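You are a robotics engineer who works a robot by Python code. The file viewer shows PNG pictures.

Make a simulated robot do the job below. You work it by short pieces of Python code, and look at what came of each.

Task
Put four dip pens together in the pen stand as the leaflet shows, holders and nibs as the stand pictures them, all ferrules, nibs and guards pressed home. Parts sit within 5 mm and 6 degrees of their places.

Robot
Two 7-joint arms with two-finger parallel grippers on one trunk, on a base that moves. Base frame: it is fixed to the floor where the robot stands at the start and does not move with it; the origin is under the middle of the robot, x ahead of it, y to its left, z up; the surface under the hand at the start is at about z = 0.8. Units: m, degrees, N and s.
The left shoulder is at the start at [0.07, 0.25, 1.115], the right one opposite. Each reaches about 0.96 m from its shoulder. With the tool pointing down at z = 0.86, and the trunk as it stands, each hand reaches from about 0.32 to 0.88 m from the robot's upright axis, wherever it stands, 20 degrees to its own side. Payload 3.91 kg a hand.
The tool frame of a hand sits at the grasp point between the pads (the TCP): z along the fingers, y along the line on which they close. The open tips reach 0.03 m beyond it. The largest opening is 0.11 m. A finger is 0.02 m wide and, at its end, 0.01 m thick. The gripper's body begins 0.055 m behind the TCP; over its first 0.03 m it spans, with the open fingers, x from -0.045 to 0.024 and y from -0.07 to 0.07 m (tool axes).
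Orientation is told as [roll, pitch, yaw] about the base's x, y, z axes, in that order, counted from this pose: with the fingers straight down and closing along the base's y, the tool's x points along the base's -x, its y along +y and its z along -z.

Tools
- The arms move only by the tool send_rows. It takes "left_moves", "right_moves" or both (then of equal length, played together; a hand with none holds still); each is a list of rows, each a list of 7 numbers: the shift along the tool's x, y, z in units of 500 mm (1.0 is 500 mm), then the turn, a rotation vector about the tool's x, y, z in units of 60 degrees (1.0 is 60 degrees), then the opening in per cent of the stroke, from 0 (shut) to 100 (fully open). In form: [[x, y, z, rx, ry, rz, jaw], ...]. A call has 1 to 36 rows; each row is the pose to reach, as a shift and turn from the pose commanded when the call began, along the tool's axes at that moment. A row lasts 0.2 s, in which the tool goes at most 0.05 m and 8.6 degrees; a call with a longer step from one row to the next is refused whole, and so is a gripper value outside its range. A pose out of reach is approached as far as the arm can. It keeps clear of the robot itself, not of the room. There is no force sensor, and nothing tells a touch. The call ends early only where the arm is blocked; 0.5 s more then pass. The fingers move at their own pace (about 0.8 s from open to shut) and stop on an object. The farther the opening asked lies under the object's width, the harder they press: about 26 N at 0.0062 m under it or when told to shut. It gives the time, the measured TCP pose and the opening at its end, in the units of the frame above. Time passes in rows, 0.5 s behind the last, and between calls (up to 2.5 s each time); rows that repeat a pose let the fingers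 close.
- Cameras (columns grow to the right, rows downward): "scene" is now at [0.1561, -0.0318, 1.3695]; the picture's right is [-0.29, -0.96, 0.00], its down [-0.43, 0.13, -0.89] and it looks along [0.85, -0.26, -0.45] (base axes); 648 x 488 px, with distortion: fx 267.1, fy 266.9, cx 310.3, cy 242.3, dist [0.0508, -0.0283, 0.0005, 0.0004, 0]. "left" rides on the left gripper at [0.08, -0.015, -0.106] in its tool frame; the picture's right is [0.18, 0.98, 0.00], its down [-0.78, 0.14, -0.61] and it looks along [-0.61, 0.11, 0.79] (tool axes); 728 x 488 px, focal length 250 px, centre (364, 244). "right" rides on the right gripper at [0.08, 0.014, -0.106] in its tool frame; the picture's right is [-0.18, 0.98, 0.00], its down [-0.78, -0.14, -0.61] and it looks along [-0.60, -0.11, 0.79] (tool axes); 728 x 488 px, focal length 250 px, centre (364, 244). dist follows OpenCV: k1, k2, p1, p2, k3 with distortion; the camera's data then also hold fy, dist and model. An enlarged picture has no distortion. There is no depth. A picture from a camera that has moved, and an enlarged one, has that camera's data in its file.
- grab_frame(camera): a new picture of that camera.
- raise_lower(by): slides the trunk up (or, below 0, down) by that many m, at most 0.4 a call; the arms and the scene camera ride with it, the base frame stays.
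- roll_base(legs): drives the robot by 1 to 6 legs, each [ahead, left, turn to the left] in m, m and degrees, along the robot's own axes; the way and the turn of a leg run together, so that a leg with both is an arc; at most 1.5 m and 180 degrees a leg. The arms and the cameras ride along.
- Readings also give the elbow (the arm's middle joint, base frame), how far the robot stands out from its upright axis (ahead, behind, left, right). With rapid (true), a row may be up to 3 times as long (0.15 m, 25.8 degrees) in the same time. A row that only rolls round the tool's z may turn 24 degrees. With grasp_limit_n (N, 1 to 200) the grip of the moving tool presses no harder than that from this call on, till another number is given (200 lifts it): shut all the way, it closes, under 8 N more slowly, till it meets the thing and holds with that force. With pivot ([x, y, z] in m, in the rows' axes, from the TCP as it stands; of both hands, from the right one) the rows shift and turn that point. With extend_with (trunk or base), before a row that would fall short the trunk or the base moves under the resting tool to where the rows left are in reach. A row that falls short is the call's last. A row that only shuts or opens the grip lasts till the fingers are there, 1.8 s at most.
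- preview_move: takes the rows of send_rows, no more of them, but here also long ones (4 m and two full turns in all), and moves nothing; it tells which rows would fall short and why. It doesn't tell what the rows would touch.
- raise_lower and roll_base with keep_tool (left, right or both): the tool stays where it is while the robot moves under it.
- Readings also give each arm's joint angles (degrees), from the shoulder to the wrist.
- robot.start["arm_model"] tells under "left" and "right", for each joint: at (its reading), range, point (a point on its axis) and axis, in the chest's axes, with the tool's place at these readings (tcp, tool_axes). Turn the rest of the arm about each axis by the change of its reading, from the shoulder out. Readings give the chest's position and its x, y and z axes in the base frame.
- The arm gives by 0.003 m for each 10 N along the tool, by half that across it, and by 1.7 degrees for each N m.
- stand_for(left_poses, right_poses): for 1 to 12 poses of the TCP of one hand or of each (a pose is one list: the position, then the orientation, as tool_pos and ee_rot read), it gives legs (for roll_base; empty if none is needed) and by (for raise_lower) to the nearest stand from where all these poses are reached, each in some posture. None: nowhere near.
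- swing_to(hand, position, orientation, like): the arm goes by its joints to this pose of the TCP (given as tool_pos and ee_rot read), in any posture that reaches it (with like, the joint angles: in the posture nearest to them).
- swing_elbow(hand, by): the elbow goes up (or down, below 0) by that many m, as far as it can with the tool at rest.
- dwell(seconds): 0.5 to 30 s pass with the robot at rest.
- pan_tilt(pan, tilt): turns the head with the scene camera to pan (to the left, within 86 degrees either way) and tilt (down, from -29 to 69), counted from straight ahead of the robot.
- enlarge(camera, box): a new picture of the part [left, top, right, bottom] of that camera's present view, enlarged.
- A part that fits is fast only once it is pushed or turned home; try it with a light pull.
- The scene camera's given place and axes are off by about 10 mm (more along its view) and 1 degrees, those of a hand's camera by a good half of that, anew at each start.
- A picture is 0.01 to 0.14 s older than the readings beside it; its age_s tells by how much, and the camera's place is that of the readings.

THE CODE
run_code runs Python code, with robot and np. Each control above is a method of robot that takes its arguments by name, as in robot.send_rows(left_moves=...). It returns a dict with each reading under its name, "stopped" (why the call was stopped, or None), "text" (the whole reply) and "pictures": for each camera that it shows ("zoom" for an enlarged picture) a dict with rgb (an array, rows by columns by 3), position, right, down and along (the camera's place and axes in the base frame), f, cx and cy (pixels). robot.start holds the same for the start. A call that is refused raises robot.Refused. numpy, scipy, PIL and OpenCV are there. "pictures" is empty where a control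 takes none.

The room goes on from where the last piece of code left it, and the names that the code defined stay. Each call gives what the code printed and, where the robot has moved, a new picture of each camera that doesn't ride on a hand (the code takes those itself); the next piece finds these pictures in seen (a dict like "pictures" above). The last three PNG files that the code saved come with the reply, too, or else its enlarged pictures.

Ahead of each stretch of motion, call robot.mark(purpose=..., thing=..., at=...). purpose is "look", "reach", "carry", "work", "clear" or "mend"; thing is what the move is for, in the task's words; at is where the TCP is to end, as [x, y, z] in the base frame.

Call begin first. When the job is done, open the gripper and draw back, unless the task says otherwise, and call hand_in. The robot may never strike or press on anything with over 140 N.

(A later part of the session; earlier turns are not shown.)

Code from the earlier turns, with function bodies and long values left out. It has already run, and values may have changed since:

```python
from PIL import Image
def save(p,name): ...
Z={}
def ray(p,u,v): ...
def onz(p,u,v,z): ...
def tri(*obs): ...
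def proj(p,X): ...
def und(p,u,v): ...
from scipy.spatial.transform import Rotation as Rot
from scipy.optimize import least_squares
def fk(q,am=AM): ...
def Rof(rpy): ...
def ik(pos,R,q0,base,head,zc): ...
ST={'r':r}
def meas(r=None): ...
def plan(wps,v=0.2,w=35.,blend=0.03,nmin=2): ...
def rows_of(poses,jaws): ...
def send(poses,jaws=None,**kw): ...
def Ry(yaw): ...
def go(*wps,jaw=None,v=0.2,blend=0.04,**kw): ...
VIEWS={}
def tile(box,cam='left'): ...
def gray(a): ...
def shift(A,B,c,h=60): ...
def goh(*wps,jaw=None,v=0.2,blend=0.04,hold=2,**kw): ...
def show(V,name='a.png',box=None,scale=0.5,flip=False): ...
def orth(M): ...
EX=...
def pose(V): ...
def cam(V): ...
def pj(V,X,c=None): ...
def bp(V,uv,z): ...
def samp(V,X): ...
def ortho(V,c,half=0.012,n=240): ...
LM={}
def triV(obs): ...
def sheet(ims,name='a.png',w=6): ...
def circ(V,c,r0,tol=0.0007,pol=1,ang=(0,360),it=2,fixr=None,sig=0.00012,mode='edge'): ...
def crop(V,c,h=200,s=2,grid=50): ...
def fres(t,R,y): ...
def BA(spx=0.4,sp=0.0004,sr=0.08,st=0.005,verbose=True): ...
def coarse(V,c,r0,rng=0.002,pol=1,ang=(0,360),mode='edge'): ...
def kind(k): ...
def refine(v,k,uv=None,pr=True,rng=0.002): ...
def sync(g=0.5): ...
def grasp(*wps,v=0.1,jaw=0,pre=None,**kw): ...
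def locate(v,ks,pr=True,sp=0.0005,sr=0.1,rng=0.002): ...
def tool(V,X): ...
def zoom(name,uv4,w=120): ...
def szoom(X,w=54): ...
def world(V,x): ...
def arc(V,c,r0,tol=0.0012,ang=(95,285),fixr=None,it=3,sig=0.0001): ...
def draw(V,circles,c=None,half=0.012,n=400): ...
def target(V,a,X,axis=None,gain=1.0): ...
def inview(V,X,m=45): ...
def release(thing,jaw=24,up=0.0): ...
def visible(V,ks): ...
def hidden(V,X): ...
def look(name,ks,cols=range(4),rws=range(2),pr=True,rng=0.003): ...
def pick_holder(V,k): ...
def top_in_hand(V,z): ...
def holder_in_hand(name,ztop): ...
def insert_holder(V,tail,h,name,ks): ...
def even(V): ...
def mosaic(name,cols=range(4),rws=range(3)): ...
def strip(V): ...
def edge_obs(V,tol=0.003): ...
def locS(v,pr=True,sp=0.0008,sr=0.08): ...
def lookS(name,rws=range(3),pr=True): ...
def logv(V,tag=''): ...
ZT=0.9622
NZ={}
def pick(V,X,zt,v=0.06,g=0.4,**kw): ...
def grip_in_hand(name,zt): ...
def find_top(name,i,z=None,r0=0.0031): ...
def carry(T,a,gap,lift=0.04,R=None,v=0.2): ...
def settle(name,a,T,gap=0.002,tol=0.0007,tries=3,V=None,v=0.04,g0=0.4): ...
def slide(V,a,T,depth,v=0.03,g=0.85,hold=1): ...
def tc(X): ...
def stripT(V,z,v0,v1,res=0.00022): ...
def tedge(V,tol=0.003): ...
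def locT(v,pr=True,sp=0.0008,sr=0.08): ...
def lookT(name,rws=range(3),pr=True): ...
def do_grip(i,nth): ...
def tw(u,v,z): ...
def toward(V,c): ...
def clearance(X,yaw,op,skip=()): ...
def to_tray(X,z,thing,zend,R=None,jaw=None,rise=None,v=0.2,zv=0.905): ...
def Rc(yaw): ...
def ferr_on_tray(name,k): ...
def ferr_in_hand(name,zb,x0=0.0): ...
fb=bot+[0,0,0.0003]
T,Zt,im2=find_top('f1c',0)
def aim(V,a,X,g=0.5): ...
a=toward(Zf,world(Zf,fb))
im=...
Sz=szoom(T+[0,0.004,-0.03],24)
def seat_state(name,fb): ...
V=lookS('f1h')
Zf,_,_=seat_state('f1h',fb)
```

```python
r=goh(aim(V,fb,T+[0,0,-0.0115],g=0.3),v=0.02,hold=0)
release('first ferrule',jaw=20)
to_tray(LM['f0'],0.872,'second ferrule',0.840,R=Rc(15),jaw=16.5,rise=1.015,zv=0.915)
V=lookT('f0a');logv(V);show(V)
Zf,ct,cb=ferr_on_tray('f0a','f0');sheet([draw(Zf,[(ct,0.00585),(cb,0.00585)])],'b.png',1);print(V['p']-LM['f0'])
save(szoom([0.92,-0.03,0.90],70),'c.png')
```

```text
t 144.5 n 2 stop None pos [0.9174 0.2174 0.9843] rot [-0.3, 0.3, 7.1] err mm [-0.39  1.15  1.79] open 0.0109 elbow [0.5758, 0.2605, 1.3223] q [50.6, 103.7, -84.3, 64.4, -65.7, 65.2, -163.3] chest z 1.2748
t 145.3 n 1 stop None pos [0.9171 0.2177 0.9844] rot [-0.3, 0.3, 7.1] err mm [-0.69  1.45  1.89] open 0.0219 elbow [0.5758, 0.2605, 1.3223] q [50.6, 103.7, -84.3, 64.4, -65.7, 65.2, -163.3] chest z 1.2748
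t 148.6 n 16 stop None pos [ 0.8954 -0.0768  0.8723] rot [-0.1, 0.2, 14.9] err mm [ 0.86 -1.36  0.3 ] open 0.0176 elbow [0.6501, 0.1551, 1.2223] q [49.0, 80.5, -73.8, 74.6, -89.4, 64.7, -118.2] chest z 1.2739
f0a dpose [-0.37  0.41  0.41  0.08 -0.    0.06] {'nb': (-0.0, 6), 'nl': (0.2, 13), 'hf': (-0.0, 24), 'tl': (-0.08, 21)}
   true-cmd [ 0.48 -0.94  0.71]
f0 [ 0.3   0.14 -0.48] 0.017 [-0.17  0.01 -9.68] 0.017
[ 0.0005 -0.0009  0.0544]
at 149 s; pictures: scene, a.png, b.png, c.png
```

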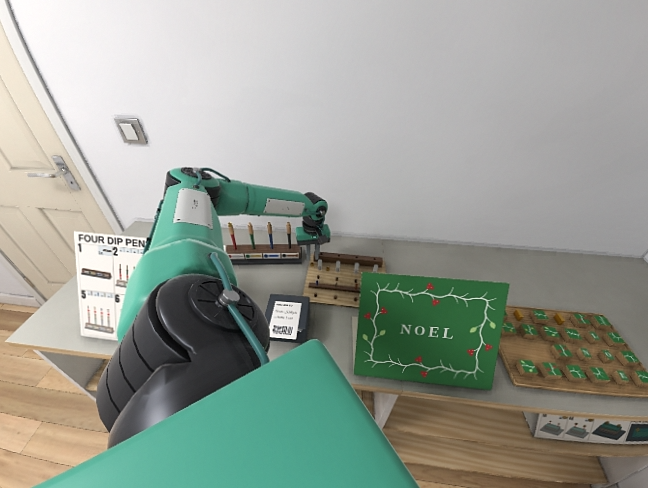

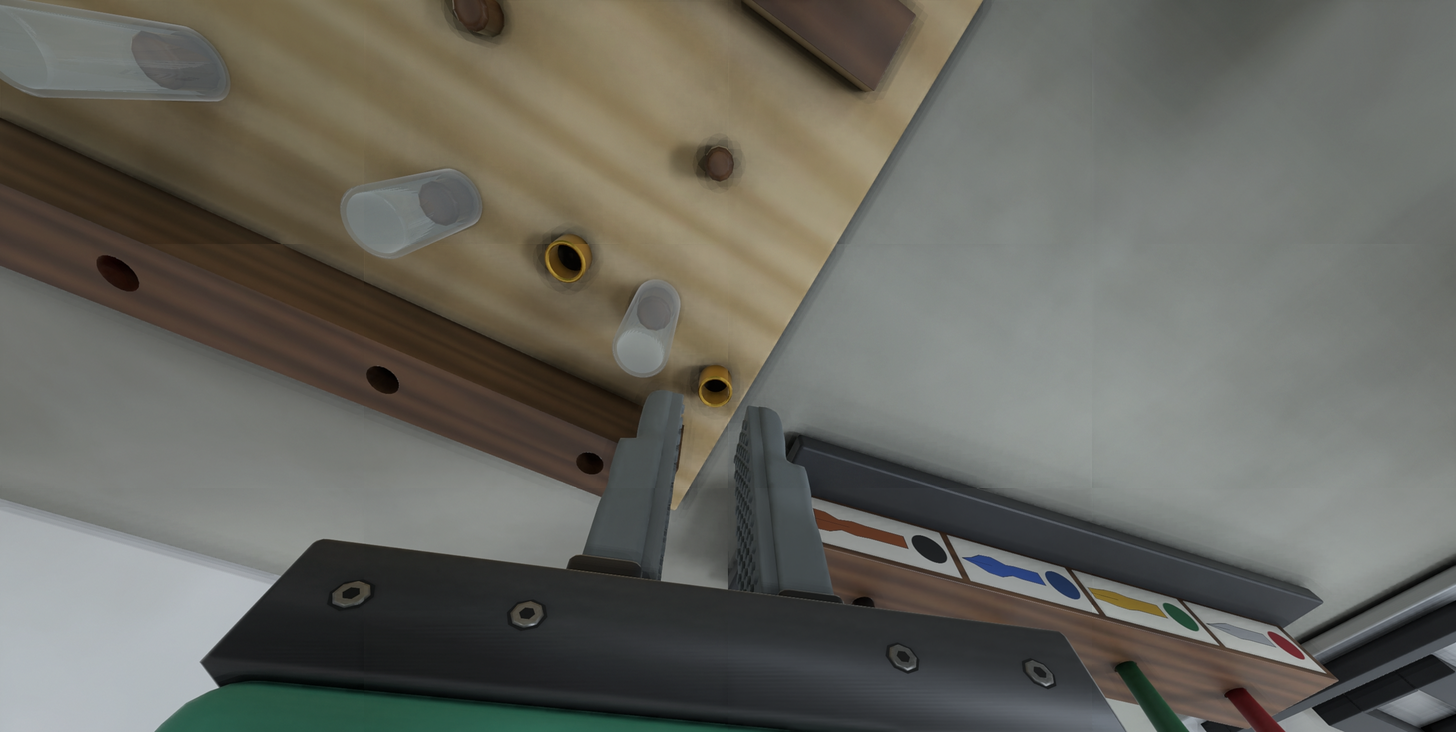

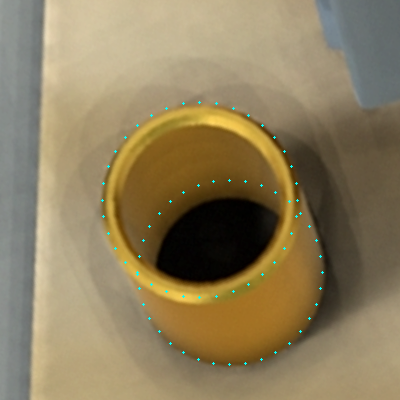

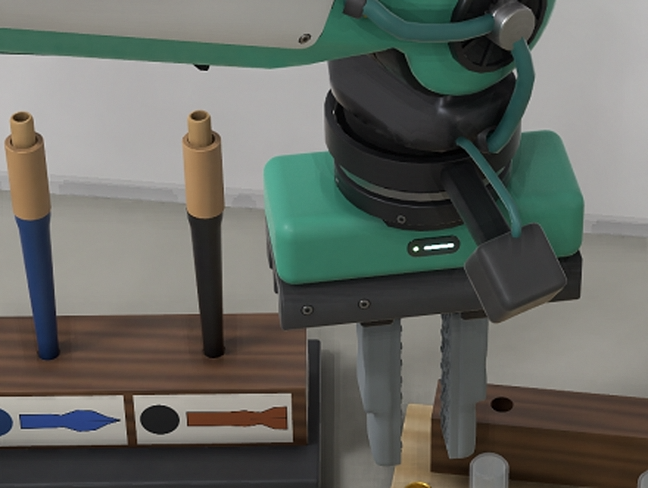

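```python
COL=['red','green','blue','black']
def engage(name,V,a,T,depth=0.004,tol=0.0007,gap=0.0018):
    V,ok=settle(name+'d',a,T,V=V,gap=gap,tol=tol)
    assert ok
    slide(V,a,T,depth,v=0.012,g=0.6)
    V=lookS(name+'e');logv(V);d=world(V,a)-T;print('bottom-T',(d*1000).round(2))
    return V,d
def ferrule_pick_place(k,i,nth,V,ct,cb,yaw=7,lift=0.055):
    Xf=np.array([*((ct+cb)/2)[:2],0.8182])
    pick(V,Xf,0.0220,v=0.05)
    V=lookT(k+'b');logv(V)
    xf=tool(V,[Xf[0],Xf[1],0.8086]);print(xf*1000)
    top,bot,Zf,im=ferr_in_hand(k+'b',xf[2],xf[0]);save(Zf,'a.png')
    assert abs(ST['r']['left_opening']-0.0109)<0.0008 and abs(bot[1])<0.0004 and 0.0305<xf[2]<0.034
    fb=bot+[0,0,0.0003];T=LM['T%d'%i]
    robot.mark(purpose='carry',thing='%s ferrule onto the %s holder'%(nth,COL[i]),at=[T[0],T[1],0.982])
    carry(T,fb,0.021,lift=lift,R=Rc(yaw))
    V=lookS(k+'c');logv(V)
    top,bot,Zf,im=ferr_in_hand(k+'c',xf[2],bot[0]);fb=bot+[0,0,0.0003]
    T,Zt,im2=find_top(k+'c',i);LM['T%d'%i]=T
    print('bottom-T',(world(V,fb)-T)*1000);sheet([im,im2],'a.png',2)
    assert abs(bot[1])<0.0004 and abs(top[0]-bot[0]+0.0004)<0.0007
    V,d=engage(k,V,fb,T)
    save(zoom(k+'e',(1425,790),w=90),'b.png')
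    return V,fb,T,d
def ferrule_press(k,V,fb,T,nth):
    robot.mark(purpose='work',thing='press the %s ferrule home'%nth,at=[T[0],T[1],0.982])
    r=goh(aim(V,fb,T+[0,0,-0.0178],g=0.6),v=0.018,hold=1)
    V=lookS(k+'f');logv(V);print('bottom-T',(world(V,fb)-T)*1000)
    Zf,slip,up=seat_state(k+'f',fb);save(Zf,'b.png');save(szoom(T+[0,0.004,-0.03],40),'c.png')
    return V
V,fb,T,d=ferrule_pick_place('f0',1,'second',VIEWS['f0a'],ct,cb,lift=0.075)
if d[2]<-0.0025: V=ferrule_press('f0',V,fb,T,'second')
```

```text
t 150.4 n 7 stop None pos [ 0.8941 -0.0766  0.8382] rot [0.1, 0.5, 14.9] err mm [-0.14 -1.81 -1.66] open 0.011 elbow [0.6531, 0.1451, 1.2067] q [46.7, 77.9, -74.5, 71.4, -89.2, 61.7, -119.2] chest z 1.2739
f0b dpose [ 0.45 -0.17  1.22  0.05 -0.01  0.09] {'nb': (-0.0, 4), 'nl': (0.16, 12), 'hf': (-0.0, 20), 'tl': (-0.08, 17)}
   true-cmd [ 0.3  -1.98 -0.43]
[-0.6816  1.2514 30.8231]
ferrule top [-1.25 -0.07 21.62] 0.077 bottom [-0.72 -0.05 30.82] 0.023
t 153.5 n 15 stop None pos [0.9255 0.1466 1.0126] rot [0.0, 0.0, 7.3] err mm [-0.11 -1.59 -1.02] open 0.011 elbow [0.5852, 0.2508, 1.3223] q [49.0, 102.1, -73.4, 69.7, -73.6, 70.8, -152.7] chest z 1.2742
f0c dpose [ 0.26  0.28  0.52 -0.01  0.04 -0.02] {'back': (0.06, 49), 'left': (-0.01, 24), 'right': (-0.02, 21), 'label': (0.04, 58)}
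   true-cmd [ 0.15 -1.31 -0.5 ]
ferrule top [-0.91  0.44 21.62] 0.058 bottom [-0.73 -0.03 30.82] 0.012
T1 [0.9264 0.1481 0.9622] lean [-0.14 -0.35] r 3.11 0.022
bottom-T [ 0.0256 -1.1207 19.7987]
t 154.5 n 4 stop None pos [0.9266 0.149  0.9963] rot [0.0, 0.0, 7.3] err mm [1.17 0.3  1.04] open 0.011 elbow [0.5895, 0.2448, 1.3177] q [48.2, 101.1, -75.0, 68.8, -72.6, 68.6, -153.3] chest z 1.2742
   true-cmd [ 1.41 -0.3   0.35]
   offset [1.11 0.39 2.29]
t 155.2 n 2 stop None pos [0.9255 0.1474 0.9945] rot [0.0, 0.0, 7.3] err mm [ 0.77 -0.91 -0.37] open 0.011 elbow [0.5895, 0.2448, 1.3177] q [48.1, 101.2, -75.1, 69.2, -72.6, 68.3, -153.0] chest z 1.2742
   true-cmd [ 0.98 -1.15 -0.68]
   offset [-0.03 -0.85  0.87]
t 156.0 n 2 stop None pos [0.9257 0.1487 0.9957] rot [0.0, 0.0, 7.3] err mm [ 0.71 -0.12  0.21] open 0.011 elbow [0.5884, 0.2491, 1.316] q [48.1, 101.3, -75.1, 69.2, -72.5, 68.4, -153.2] chest z 1.2742
   true-cmd [ 0.33 -0.51 -0.22]
   offset [-0.42  0.29  1.95]
t 157.1 n 5 stop None pos [0.9274 0.1473 0.9898] rot [0.0, 0.0, 7.3] err mm [ 2.02 -1.14  0.38] open 0.011 elbow [0.5912, 0.247, 1.3153] q [47.9, 100.7, -75.4, 68.6, -72.4, 67.9, -153.3] chest z 1.2742
f0e dpose [-0.6  -0.12 -0.13 -0.01  0.08 -0.02] {'back': (0.06, 47), 'left': (-0.0, 24), 'right': (-0.04, 21), 'label': (0.04, 58)}
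   true-cmd [ 1.42 -1.27  0.25]
bottom-T [ 1.06 -0.82 -3.66]
t 158.6 n 7 stop None pos [0.9257 0.1467 0.9823] rot [0.0, -0.2, 7.4] err mm [ 0.96 -2.18  6.97] open 0.011 elbow [0.595, 0.2434, 1.3139] q [47.4, 100.3, -76.3, 68.3, -71.8, 66.5, -153.5] chest z 1.2737
f0f dpose [-0.18  0.53 -0.52 -0.    0.05 -0.03] {'back': (0.04, 49), 'left': (0.0, 24), 'right': (-0.02, 21), 'label': (0.03, 58)}
   true-cmd [ 0.79 -1.65  6.44]
bottom-T [ -0.1029  -0.7533 -11.5441]
slip in fingers mm -0.05 | tenon top above ferrule top mm 1.08 y 0.2 r 3.17 0.028
at 159 s; pictures: scene, a.png, b.png, c.png
```

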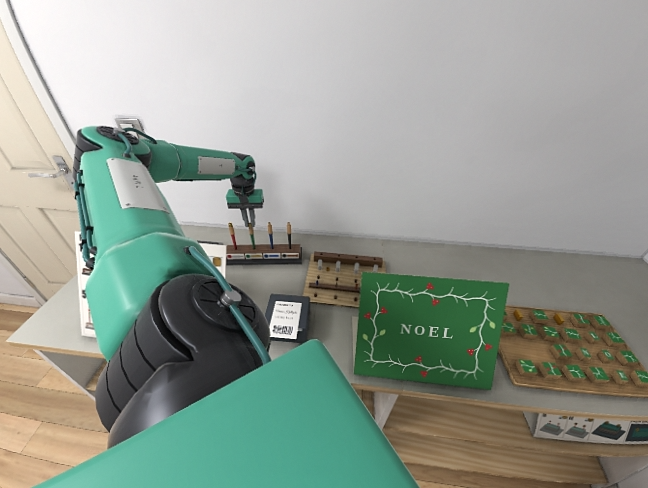

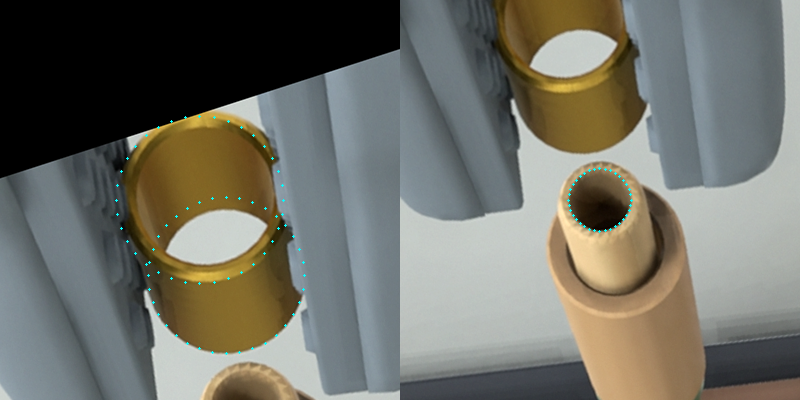

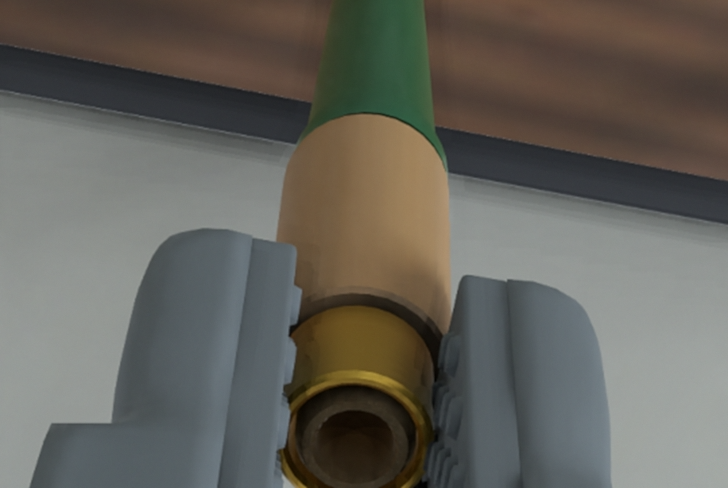

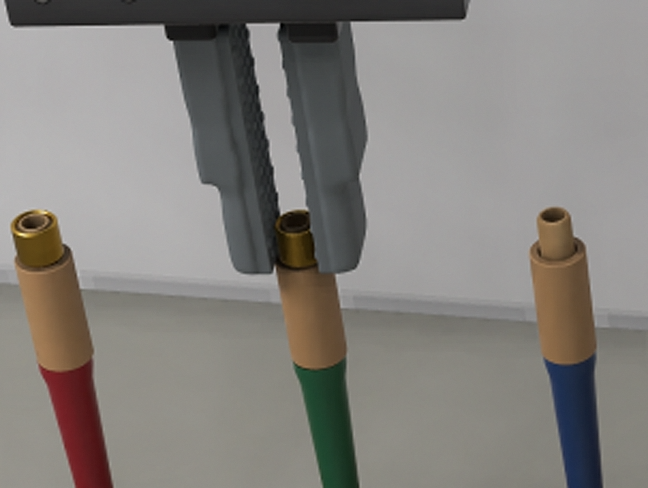

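```python
def ferrule_pull(k,V,fb,T,nth):
    _,_,up0=seat_state(k+'f',fb)
    robot.mark(purpose='work',thing='light pull on the %s ferrule'%nth,at=[T[0],T[1],0.985])
    r=goh(aim(V,fb,T+[0,0,-0.0085],g=0.0),v=0.025,hold=0)
    V=lookS(k+'g',range(2));logv(V);d=world(V,fb)-T;print('bottom-T',d*1000)
    Zf,slip,up=seat_state(k+'g',fb)
    ok=d[2]>-0.0100 and abs(up-up0)<0.0004;print('fast',ok)
    return V,ok
def set_release(V,a,X,thing,jaw):
    p,R=aim(V,a,X,g=0.3)
    robot.mark(purpose='clear',thing=thing,at=[float(x) for x in p])
    P=plan([(p,R)],v=0.02);return send(P+[P[-1]],[0]*len(P)+[jaw])
V,ok=ferrule_pull('f0',V,fb,T,'second')
assert ok
set_release(V,fb,T+[0,0,-0.0112],'second ferrule',20)
to_tray(LM['f2'],0.875,'third ferrule',0.840,R=Rc(55),jaw=16.5,rise=1.015,zv=0.915)
V=lookT('f2a');logv(V);show(V)
Zf,ct,cb=ferr_on_tray('f2a','f2');sheet([draw(Zf,[(ct,0.00585),(cb,0.00585)])],'b.png',1);print(V['p']-LM['f2'])
```

```text
slip in fingers mm -0.05 | tenon top above ferrule top mm 1.07 y 0.21 r 3.17 0.045
t 159.7 n 3 stop None pos [0.925  0.1483 0.9847] rot [-0.1, 0.1, 7.3] err mm [-0.23  0.02 -0.02] open 0.011 elbow [0.593, 0.2469, 1.313] q [47.4, 100.6, -75.9, 68.7, -72.0, 67.0, -153.4] chest z 1.2736
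f0g dpose [ 0.74 -0.24 -0.68  0.02  0.01 -0.02] {'back': (0.03, 48), 'left': (-0.0, 24), 'right': (-0.01, 21), 'label': (0.02, 58)}
   true-cmd [ 0.51 -0.22 -0.7 ]
bottom-T [-0.0261  0.0106 -9.2993]
slip in fingers mm -0.03 | tenon top above ferrule top mm 0.66 y -0.01 r 3.16 0.047
fast False
Traceback (most recent call last):
  File "code70", line 14, in <module>
    assert ok
           ^^
AssertionError
at 160 s; pictures: scene, 955_zoom.png, 956_zoom.png, 957_zoom.png
```

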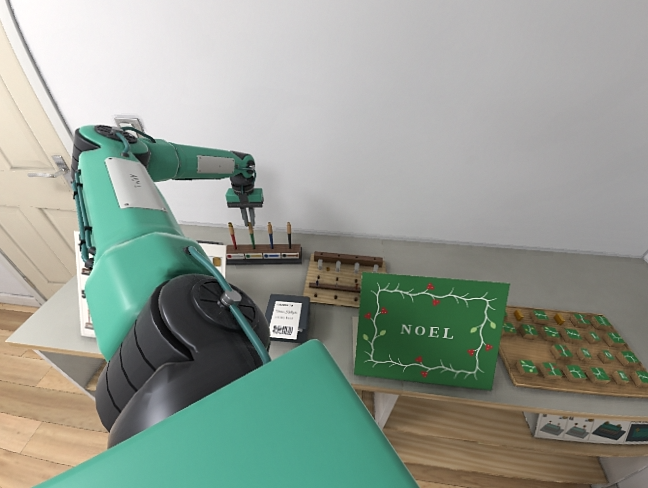

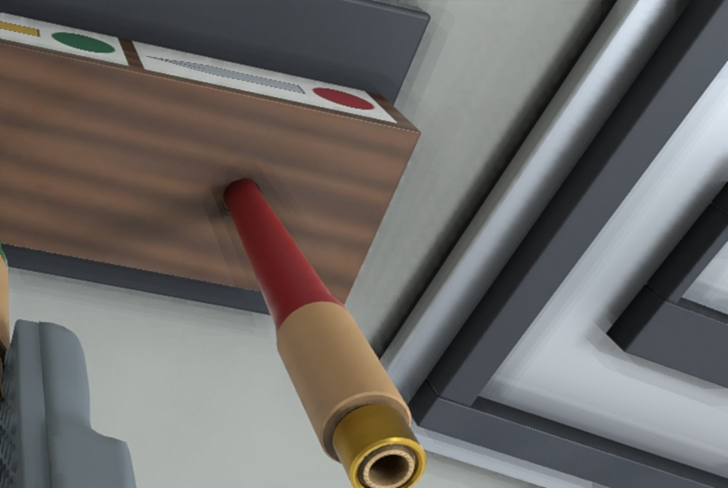

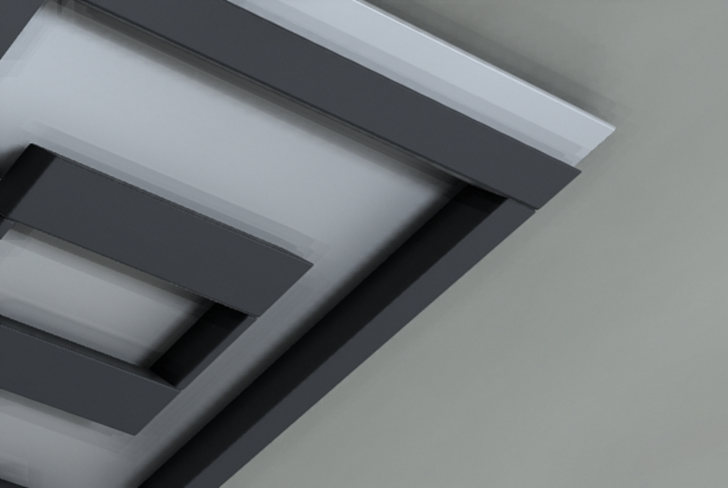

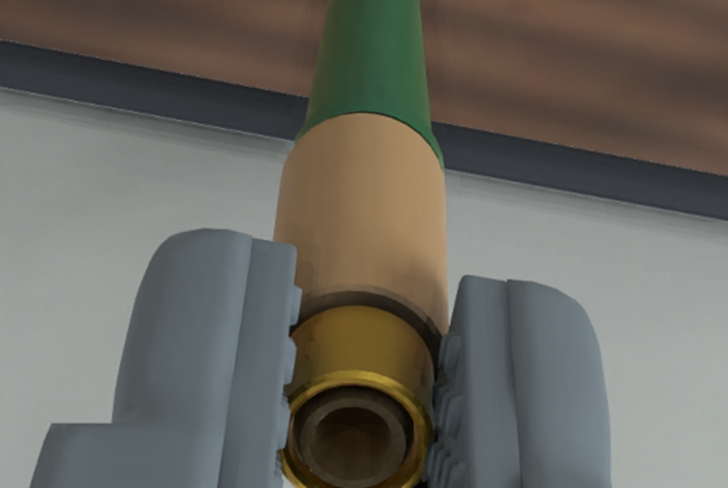

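```python
def ferrule_pull(k,V,fb,T,nth):
    robot.mark(purpose='work',thing='light pull on the %s ferrule'%nth,at=[T[0],T[1],0.985])
    r=goh(aim(V,fb,T+[0,0,-0.0085],g=0.0),v=0.025,hold=0)
    V=lookS(k+'g',range(2));logv(V);d=world(V,fb)-T;print('bottom-T',d*1000)
    Zf,slip,up=seat_state(k+'g',fb)
    ok=d[2]>-0.0098 and abs(up-0.00063)<0.00035;print('fast',ok)
    return V,ok
V=VIEWS['f0g']
set_release(V,fb,T+[0,0,-0.0110],'second ferrule',20)
to_tray(LM['f2'],0.875,'third ferrule',0.840,R=Rc(55),jaw=16.5,rise=1.015,zv=0.915)
V=lookT('f2a');logv(V);show(V)
Zf,ct,cb=ferr_on_tray('f2a','f2');sheet([draw(Zf,[(ct,0.00585),(cb,0.00585)])],'b.png',1);print(V['p']-LM['f2'])
```

```text
t 160.6 n 3 stop None pos [0.9249 0.1476 0.9821] rot [-0.1, 0.2, 7.3] err mm [-0.43 -0.73 -0.36] open 0.0217 elbow [0.5923, 0.2476, 1.3133] q [47.3, 100.4, -76.0, 68.6, -71.9, 67.0, -153.5] chest z 1.2737
t 164.2 n 16 stop None pos [ 0.8772 -0.1342  0.876 ] rot [0.1, 0.3, 55.2] err mm [ 1.79 -0.43  1.  ] open 0.0181 elbow [0.6557, 0.1339, 1.2053] q [47.7, 75.9, -68.5, 76.9, -94.9, 68.4, -71.0] chest z 1.2755
f2a dpose [-0.25 -0.22 -0.53 -0.02 -0.24 -0.09] {'nb': (0.03, 21), 'nf': (-0.07, 19), 'nl': (0.05, 14), 'hf': (0.03, 18), 'tl': (-0.06, 20), 'tf': (0.18, 11)}
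   true-cmd [ 1.55 -0.65  0.47]
f2 [ 0.41  0.65 -0.43] 0.04 [-0.11  0.12 -9.63] 0.017
[ 0.0015 -0.0007  0.0572]
at 164 s; pictures: scene, a.png, b.png
```

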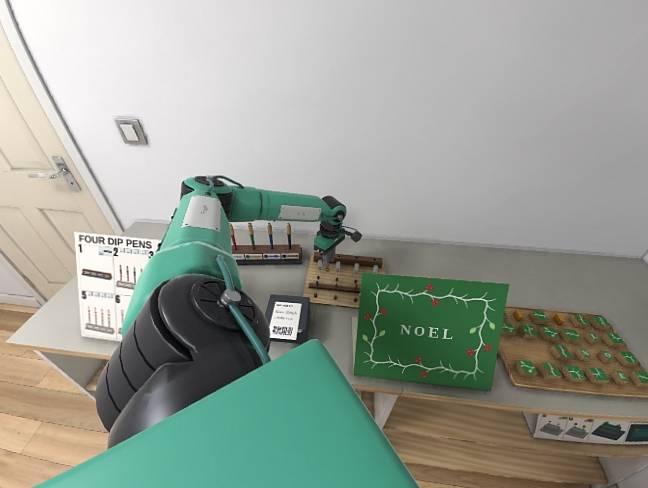

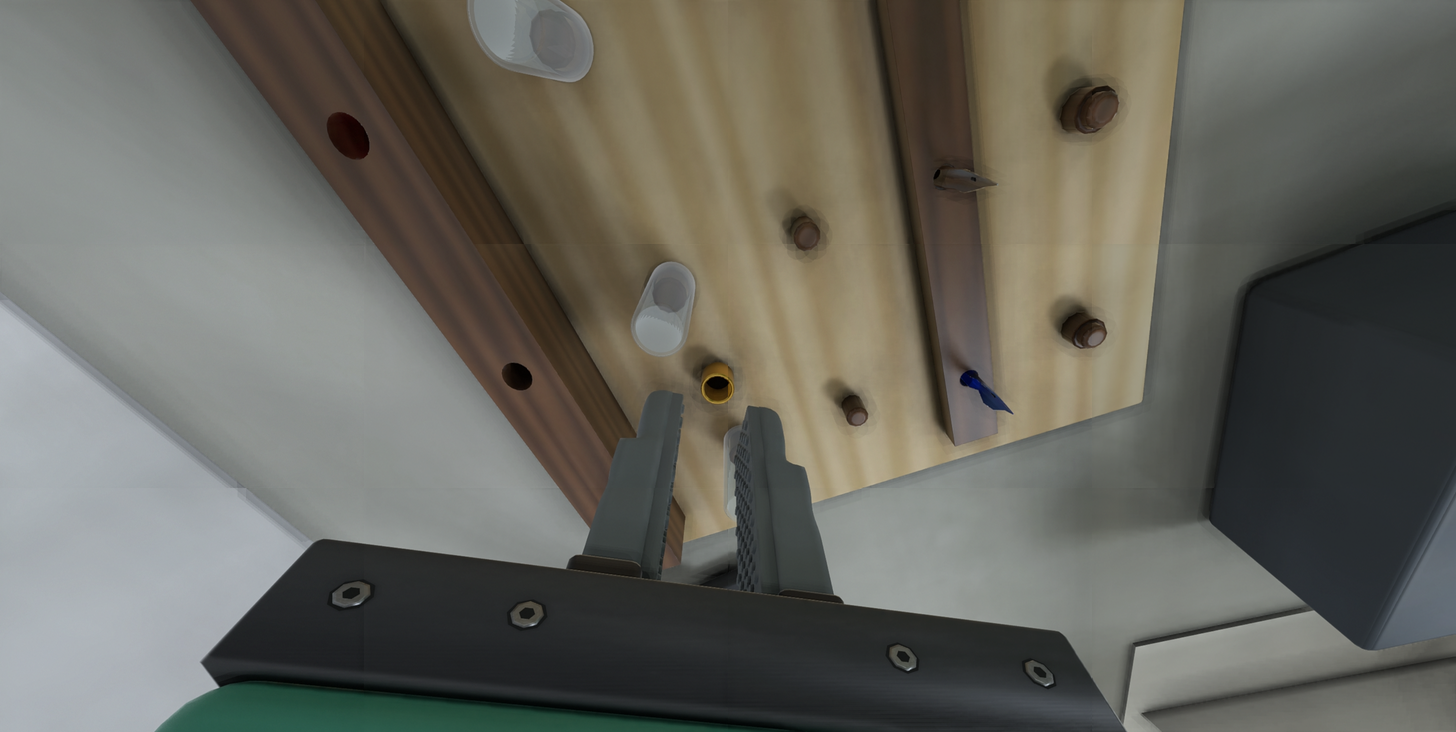

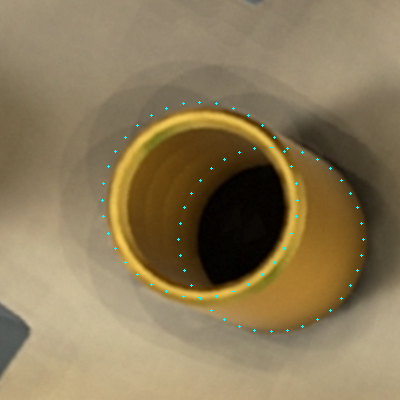

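```python
NZ['blue','f2a']=zoom('f2a',(1975,785),w=90);NZ['steel','f2a']=zoom('f2a',(1930,362),w=90)
def engage(name,V,a,T,depth=0.004,tol=0.00095,gap=0.002):
    V,ok=settle(name+'d',a,T,V=V,gap=gap,tol=tol)
    assert ok
    slide(V,a,T,depth,v=0.012,g=0.5)
    V=lookS(name+'e');logv(V);d=world(V,a)-T;print('bottom-T',(d*1000).round(2))
    return V,d
BIAS=(0.0007,-0.0006,0.0000)
V,fb,T,d=ferrule_pick_place('f2',2,'third',VIEWS['f2a'],cb,cb,lift=0.06)
if d[2]<-0.0025:
    V=ferrule_press('f2',V,fb,T,'third')
    if (world(V,fb)-T)[2]<-0.011: V,ok=ferrule_pull('f2',V,fb,T,'third')
```

```text
t 166.1 n 7 stop None pos [ 0.8751 -0.1316  0.8414] rot [0.2, 0.3, 55.2] err mm [0.84 1.34 1.39] open 0.0105 elbow [0.6588, 0.1279, 1.1929] q [45.2, 74.0, -69.3, 74.5, -95.0, 64.9, -71.7] chest z 1.2755
f2b dpose [-0.88  0.04 -0.15 -0.03 -0.25 -0.1 ] {'nb': (0.04, 22), 'nf': (-0.08, 21), 'nl': (0.07, 14), 'hf': (0.04, 18), 'tl': (-0.09, 20), 'tf': (0.25, 9)}
   true-cmd [-0.04  1.38  1.24]
[ 0.9925 -2.0563 32.6551]
ferrule top [ 0.09 -0.03 23.45] 0.018 bottom [ 0.67 -0.   32.65] 0.017
t 169.2 n 15 stop None pos [0.9358 0.0801 1.0157] rot [0.1, 0.0, 7.0] err mm [ 0.19 -0.9   0.25] open 0.0105 elbow [0.608, 0.2284, 1.3006] q [47.4, 97.0, -65.1, 71.0, -79.5, 75.1, -145.4] chest z 1.2719
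f2c dpose [ 0.44 -0.57 -0.39  0.01  0.07  0.04] {'back': (0.09, 49), 'left': (-0.02, 20), 'right': (-0.03, 24), 'label': (0.05, 58)}
   true-cmd [ 0.63 -1.47 -0.15]
ferrule top [ 0.44  0.02 23.45] 0.009 bottom [ 0.62 -0.   32.66] 0.014
T2 [0.935  0.0806 0.9622] lean [ 0.39 -0.45] r 3.1 0.021
bottom-T [ 0.5575 -1.05   20.1538]
t 170.1 n 4 stop None pos [0.9371 0.0807 0.9977] rot [0.1, 0.1, 7.0] err mm [ 2.09 -0.83  0.49] open 0.0105 elbow [0.6081, 0.2283, 1.2919] q [46.3, 96.2, -66.5, 70.1, -78.7, 72.7, -145.9] chest z 1.2719
   true-cmd [ 1.82 -0.39 -0.45]
   offset [1.09 0.56 1.61]
t 171.0 n 2 stop None pos [0.9345 0.0807 0.9963] rot [0.1, 0.0, 7.1] err mm [ 0.13 -0.35 -1.13] open 0.0105 elbow [0.6106, 0.2299, 1.2964] q [46.3, 96.3, -66.5, 70.5, -78.8, 72.6, -145.6] chest z 1.2719
   true-cmd [ 1.34 -0.83 -0.64]
   offset [ 0.05 -0.36  1.63]
t 172.1 n 5 stop None pos [0.9353 0.0824 0.9922] rot [0.1, 0.0, 7.1] err mm [0.67 1.11 0.73] open 0.0105 elbow [0.6091, 0.2243, 1.2951] q [45.9, 96.2, -66.9, 70.4, -78.5, 71.9, -145.7] chest z 1.2719
f2e dpose [ 0.19 -1.78 -0.66 -0.03  0.05 -0.04] {'back': (0.05, 46), 'left': (0.0, 19), 'right': (-0.01, 24), 'label': (0.04, 58)}
   true-cmd [ 0.86 -0.67  0.06]
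bottom-T [-0.18  0.02 -3.62]
t 173.6 n 7 stop None pos [0.9351 0.0812 0.9825] rot [-0.1, -0.2, 7.1] err mm [ 0.22 -0.04  5.18] open 0.0104 elbow [0.6093, 0.2245, 1.2906] q [45.3, 95.5, -67.5, 69.5, -78.1, 70.6, -146.2] chest z 1.2722
f2f dpose [0.49 0.12 0.85 0.04 0.05 0.  ] {'back': (0.05, 46), 'left': (-0.04, 20), 'right': (-0.03, 24), 'label': (0.03, 58)}
   true-cmd [0.71 0.08 6.03]
bottom-T [  0.0453   0.6593 -11.8085]
slip in fingers mm 0.01 | tenon top above ferrule top mm -2.34 y 0.91 r 3.18 0.092
t 174.7 n 3 stop None pos [0.9351 0.0807 0.9867] rot [0.0, 0.0, 7.1] err mm [ 0.26 -0.56  0.04] open 0.0104 elbow [0.6097, 0.2251, 1.2941] q [45.4, 95.8, -67.0, 70.1, -78.4, 71.3, -145.8] chest z 1.2717
f2g dpose [ 0.42 -0.23  0.05  0.04  0.04 -0.06] {'back': (0.05, 46), 'left': (-0.02, 21), 'right': (-0.03, 24), 'label': (0.03, 58)}
   true-cmd [ 0.67 -0.8   0.09]
bottom-T [-0.1419 -0.1495 -8.4091]
slip in fingers mm 0.06 | tenon top above ferrule top mm -1.89 y 0.9 r 3.32 0.09
fast False
at 175 s; pictures: scene, a.png, b.png, c.png
```

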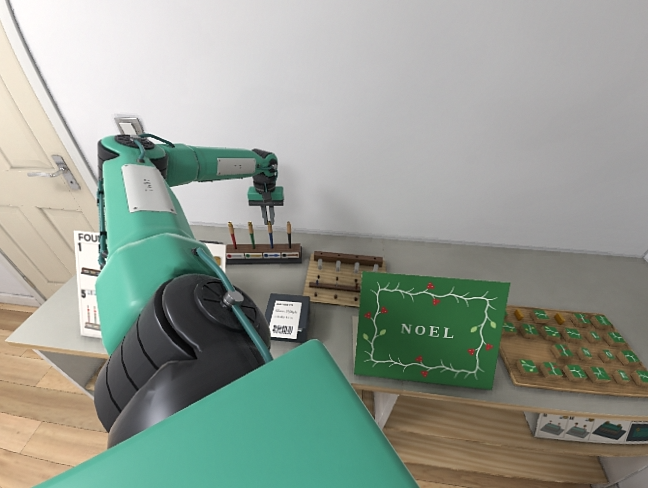

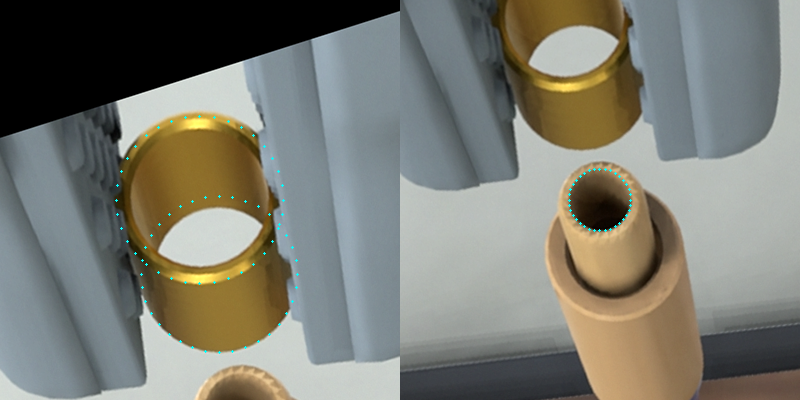

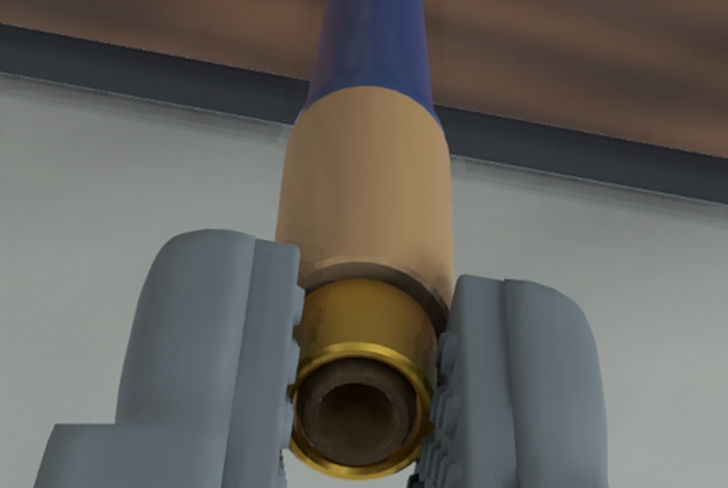

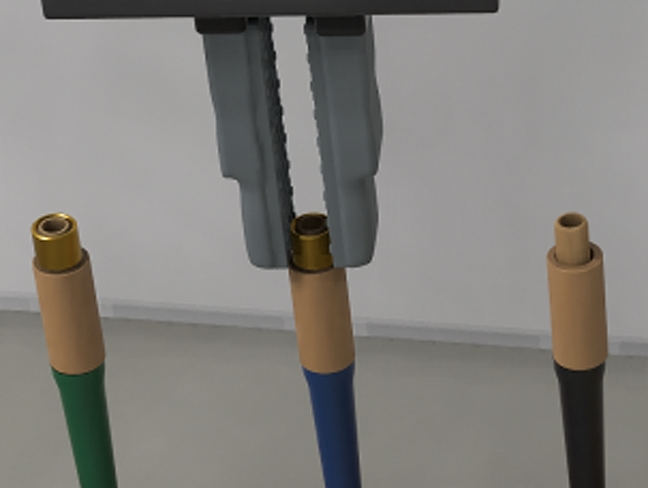

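```python
def seat_state(name,fb):
    Zf=zoom(name,(1425,790),w=90);a=toward(Zf,world(Zf,fb))
    cb,_,e=arc(Zf,world(Zf,fb-[0,0,0.0003]),0.00585,tol=0.0008,ang=(a-55,a+55),fixr=0.00585,it=3);b=tool(Zf,cb)
    slip=(fb[0]-b[0])/((EX['t'][0]-fb[0]-0.00585)/(fb[2]-EX['t'][2]))
    z=fb[2]-0.0100-slip
    c,rr,e2=circ(Zf,world(Zf,[fb[0]-0.0004,0,z]),0.00314,tol=0.0005,fixr=0.00314);t=tool(Zf,c)
    up=(fb[0]-t[0])/((EX['t'][0]-fb[0])/(z-EX['t'][2]))
    print('slip in fingers mm',round(slip*1000,2),'| tenon top above ferrule top mm',round(up*1000,2),'y',round(t[1]*1000,2),'r',round(rr*1000,2),round(e2,3))
    return Zf,slip,up
Zf,_,_=seat_state('f2g',fb);save(Zf,'a.png');save(szoom(T+[0,0.004,-0.03],40),'b.png')
```

```text
slip in fingers mm 0.05 | tenon top above ferrule top mm 0.32 y 0.02 r 2.95 0.066
at 175 s; pictures: a.png, b.png
```

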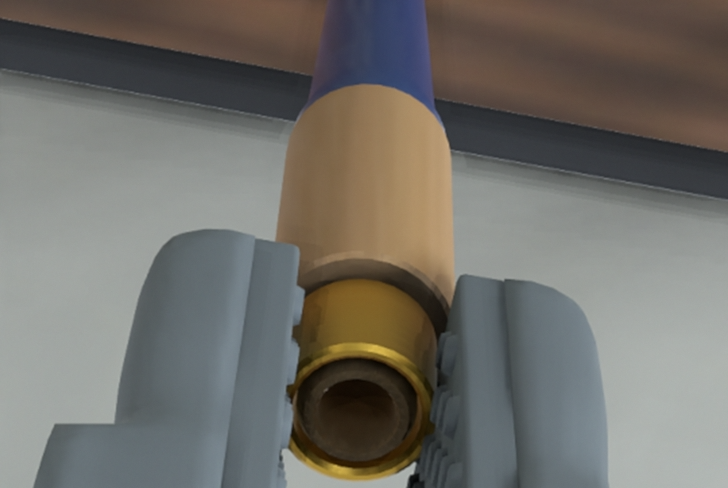

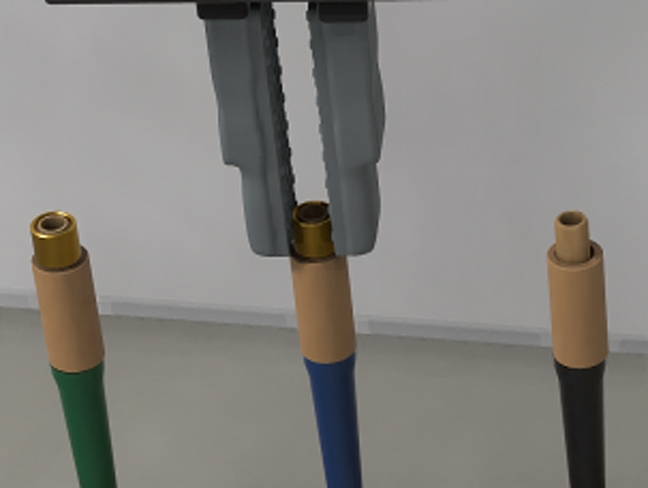

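```python
S2=tile([200,215,400,365],'scene');save(S2,'a.png')
print({k:v for k,v in S2.items() if k!='rgb'})
for n,X in [('h0',LM['h0']),('h1',LM['h1']),('h3',LM['h3']),('r0',LM['r0']),('r2',LM['r2'])]: print(n,proj(S2,X))
S3=tile([330,250,530,400],'scene');save(S3,'b.png')
```

```text
{'position': array([ 0.179 , -0.1415,  1.5026]), 'right': array([ 0.1065, -0.9943, -0.0016]), 'down': array([-0.6421, -0.0675, -0.7636]), 'along': array([ 0.7592,  0.0823, -0.6456]), 'f': 871.4, 'cx': 356.9, 'cy': 90.0, 'age_s': 0.027}
h0 [120.5856  93.1602]
h1 [178.9283  92.6406]
h3 [295.4446  91.6373]
r0 [397.0455 110.9376]
r2 [511.1568 122.0014]
at 175 s; pictures: a.png, b.png
```

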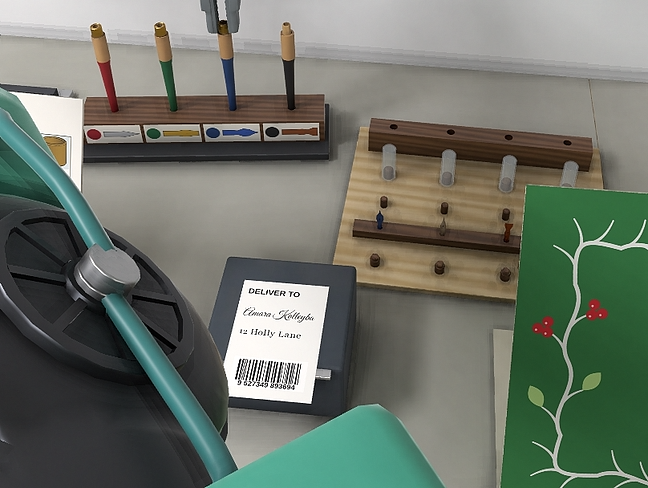

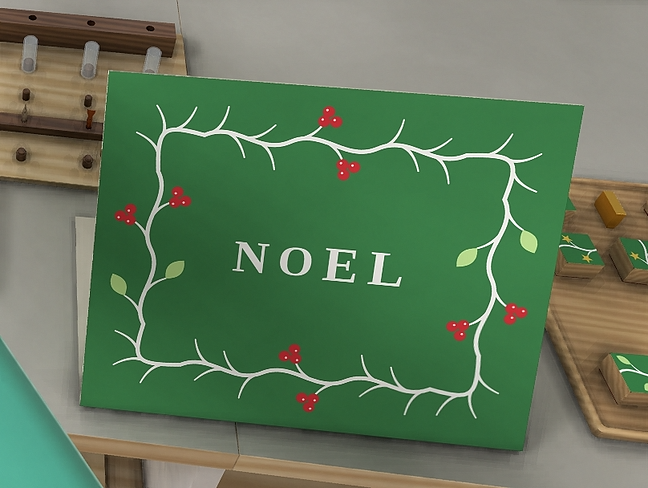

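```python
def fixcam(groups):
    "groups: list of (picture,[(X,uv)]) from one camera pose; returns corrected pictures"
    def mk(p,x):
        R=Rot.from_rotvec(np.radians(x[3:])).as_matrix();q=dict(p);q['position']=p['position']+x[:3]*1e-3
        for k in ('right','down','along'): q[k]=R@p[k]
        return q
    def f(x): return np.r_[x[:3]/10,x[3:]/1.0,np.concatenate([(proj(mk(p,x),X)-uv)/p['f']*1000 for p,o in groups for X,uv in o])]
    s=least_squares(f,np.zeros(6));print(s.x.round(2),np.abs(s.fun[6:]).max().round(2));return [mk(p,s.x) for p,_ in groups]
a1,a2=fixcam([(Z['s1_tray'],[(LM['Tgreen'],(192,36)),(LM['Tblack'],(297,44)),(LM['Tred'],(404,53)),(LM['Tblue'],(513,61)),(LM['g3'],(494,303)),(LM['g0'],(170,269)),(LM['f3'],(427,395))]),(Z['s1_stand'],[(LM['h1'],(161,163)),(LM['h2'],(279,164)),(LM['h3'],(397,165))])])
b1,=fixcam([(S2,[(LM['h0'],(114,110)),(LM['h3'],(291,108)),(LM['r0'],(394,127)),(LM['r2'],(509,137.5)),(LM['r3'],(568,143)),(np.array([*LM['T3'][:2],ZT]),(287,25)),(LM['T0'],(97,26)),(tw(0.0975,-0.08,0.821),(375,258))])])
print('card corner',tri((a1,545,190),(b1,527,185)))
VA=VIEWS['A'];C_,R_=cam(VA);pa=dict(position=C_,right=R_[:,0],down=R_[:,1],along=R_[:,2],f=1000,cx=1456,cy=976)
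print('leaflet corner',tri((a2,109,27),(b1,83,99),(pa,1234,920)))
q=np.array(ST['r']['left_joint angles'])
for X,yaw in [((0.8,-0.1,1.0),-5),((0.7615,-0.2487,0.90),-17),((0.7615,-0.2487,0.84),-17)]:
    q,e,el=ik(np.array(X),Ry(yaw),q,(0.0535,-0.111),-53.9,1.274);print(q.round(0),el)
```

```text
[ 4.66  5.45 -1.81 -0.04 -0.96 -0.54] 0.84
[12.25  5.38  3.22 -0.14 -0.46 -0.43] 1.66
card corner (array([ 0.6549, -0.2189,  1.0355]), [np.float64(1.2), np.float64(1.2)])
leaflet corner (array([0.684 , 0.1262, 1.0649]), [np.float64(1.2), np.float64(1.5), np.float64(0.5)])
[  49.   92.  -63.  101.  -91.   76. -121.] [0.623  0.2132 1.2791]
[  50.   69.  -67.   94. -104.   77. -119.] [0.6668 0.0981 1.1801]
[  47.   66.  -69.   89. -107.   71. -120.] [0.6639 0.0855 1.1571]
at 175 s; pictures: none, as the robot has not moved
```

```python
set_release(VIEWS['f2g'],fb,T+[0,0,-0.0112],'third ferrule',20)
z0=ST['r']['left_tool_pos'][2]
robot.mark(purpose='clear',thing='third ferrule',at=[T[0],T[1],1.043])
r=robot.raise_lower(by=0.06);ST['r']=r;print(r['text'])
ST['cp']=ST['cp']+[0,0,0.06]
V=lookS('up');logv(V)
X=LM['f3']
P=plan([((0.85,-0.07,1.02),Rc(85)),((X[0]+0.003,X[1]+0.003,0.935),Rc(163)),((X[0],X[1],0.868),Rc(163))],v=0.17,w=38,blend=0.025);print(len(P))
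pv=robot.preview_move(left_moves=[[float(x) for x in row] for row in rows_of(P,[20]*len(P))]);print(pv['text'])
```

```text
t 175.5 n 3 stop None pos [0.9373 0.0821 0.9851] rot [0.0, 0.1, 7.1] err mm [2.33 0.83 1.17] open 0.0224 elbow [0.6121, 0.2245, 1.2918] q [45.3, 95.6, -67.1, 69.7, -78.3, 71.3, -146.1] chest z 1.2717
t: 176.8
left_tool_pos: [0.9358, 0.0808, 1.0434]
left_ee_rot: [0.1, 0.2, 7.1]
left_opening: 0.0224
left_joint angles: [49.6, 95.3, -71.0, 69.5, -78.8, 71.4, -146.1]
left_elbow: [0.6086, 0.2232, 1.3513]
right_tool_pos: [0.0891, -0.6843, 1.324]
right_ee_rot: [0.0, 0.0, -53.9]
right_opening: 0.1102
right_joint angles: [93.2, 58.9, -64.7, 113.6, 103.7, -114.7, 58.1]
right_elbow: [-0.2499, -0.6903, 1.3555]
trunk travel left (down, up): [-0.77, 0.17]
robot x, y, heading: [0.0483, -0.1102, -53.9]
stands out: [0.544, 0.29, 0.881, 0.663]
chest position: [0.0535, -0.1121, 1.3346]
chest axes: [[0.5891, -0.8081, -0.0027], [0.8081, 0.5891, -0.0011], [0.0025, -0.0015, 1.0]]
head pan, tilt: [60.0, 40.1]
up dpose [ 1.   -0.03  0.3   0.04  0.04 -0.07] {'back': (0.09, 46), 'left': (-0.04, 19), 'right': (-0.04, 24), 'label': (0.04, 58)}
   true-cmd [ 1.84 -0.5  -0.23]
30
every row is in reach
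at 177 s; pictures: scene, 1081_zoom.png, 1082_zoom.png, 1083_zoom.png
```

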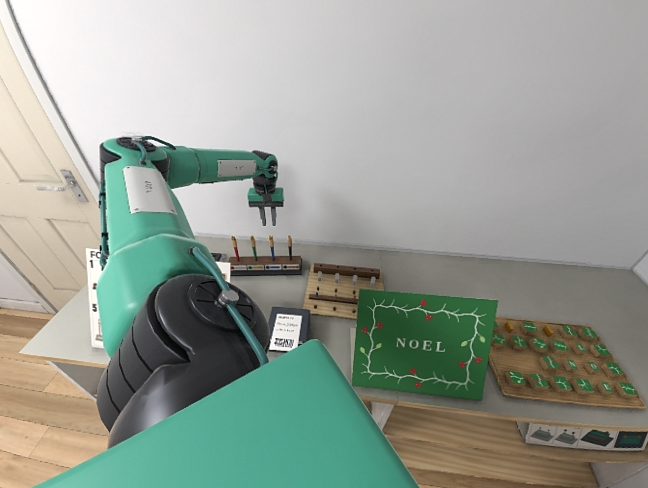

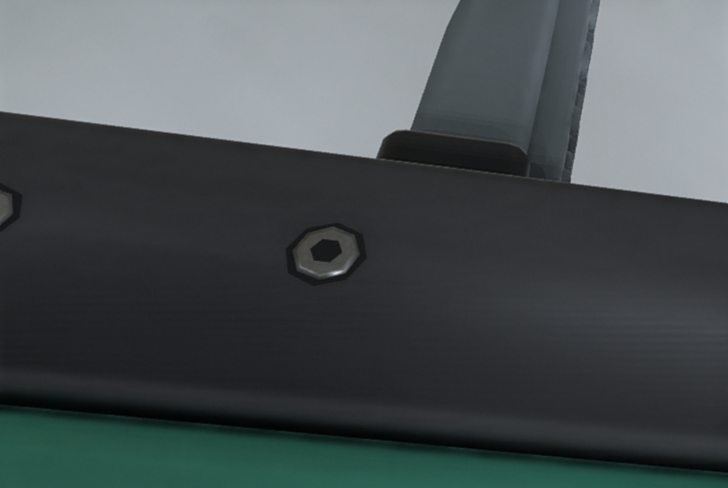

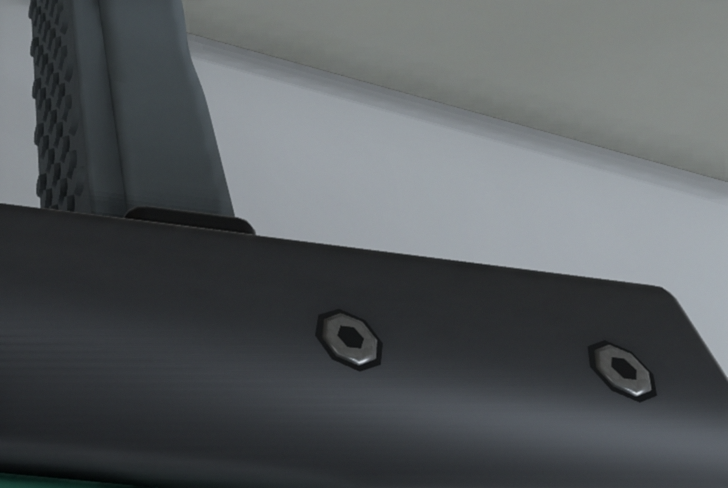

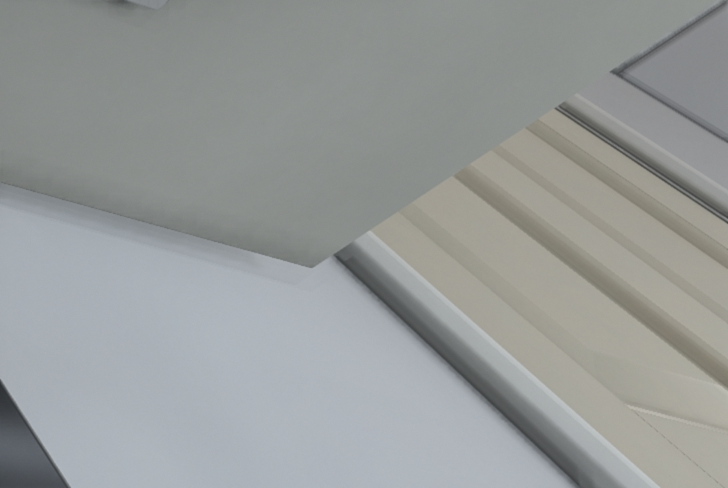

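```python
robot.mark(purpose='reach',thing='fourth ferrule',at=[X[0],X[1],0.840])
P+=[P[-1]]*2
r=send(P,[20]*12+[15.5]*(len(P)-12))
V=lookT('f3a');logv(V);show(V)
Zf,ct,cb=ferr_on_tray('f3a','f3');sheet([draw(Zf,[(ct,0.00585),(cb,0.00585)],half=0.025)],'b.png',1);print(V['p']-LM['f3'])
NZ['copper','f3a']=zoom('f3a',pj(V,tw(-0.0325,-0.04,0.83)),w=90);NZ['gold','f3a']=zoom('f3a',pj(V,tw(-0.0975,-0.04,0.83)),w=90);NZ['steel','f3a']=zoom('f3a',pj(V,tw(0.0325,-0.04,0.83)),w=90)
sheet([NZ[n,'f3a']['rgb'] for n in ('copper','gold','steel')]+[NZ['blue','f2a']['rgb']],'c.png',2)
```

```text
t 183.4 n 32 stop None pos [ 0.7634 -0.2508  0.8698] rot [0.2, -0.4, 163.1] err mm [ 1.9  -2.14  1.8 ] open 0.0174 elbow [0.6639, 0.078, 1.2126] q [47.0, 65.0, -72.9, 86.7, -106.6, 66.9, 59.2] chest z 1.3349
f3a dpose [-1.06  0.65 -0.35  0.09 -0.23 -0.11] {'nb': (0.04, 50), 'nf': (-0.02, 28), 'nl': (-0.02, 14), 'nr': (-0.04, 13), 'tl': (-0.01, 18), 'tr': (0.0, 18), 'tf': (0.47, 1)}
   true-cmd [ 0.84 -1.49  1.45]
f3 [ 0.42  0.39 -0.4 ] 0.06 [ 0.59 -0.04 -9.6 ] 0.022
[ 0.0008 -0.0015  0.0513]
at 183 s; pictures: scene, a.png, b.png, c.png
```

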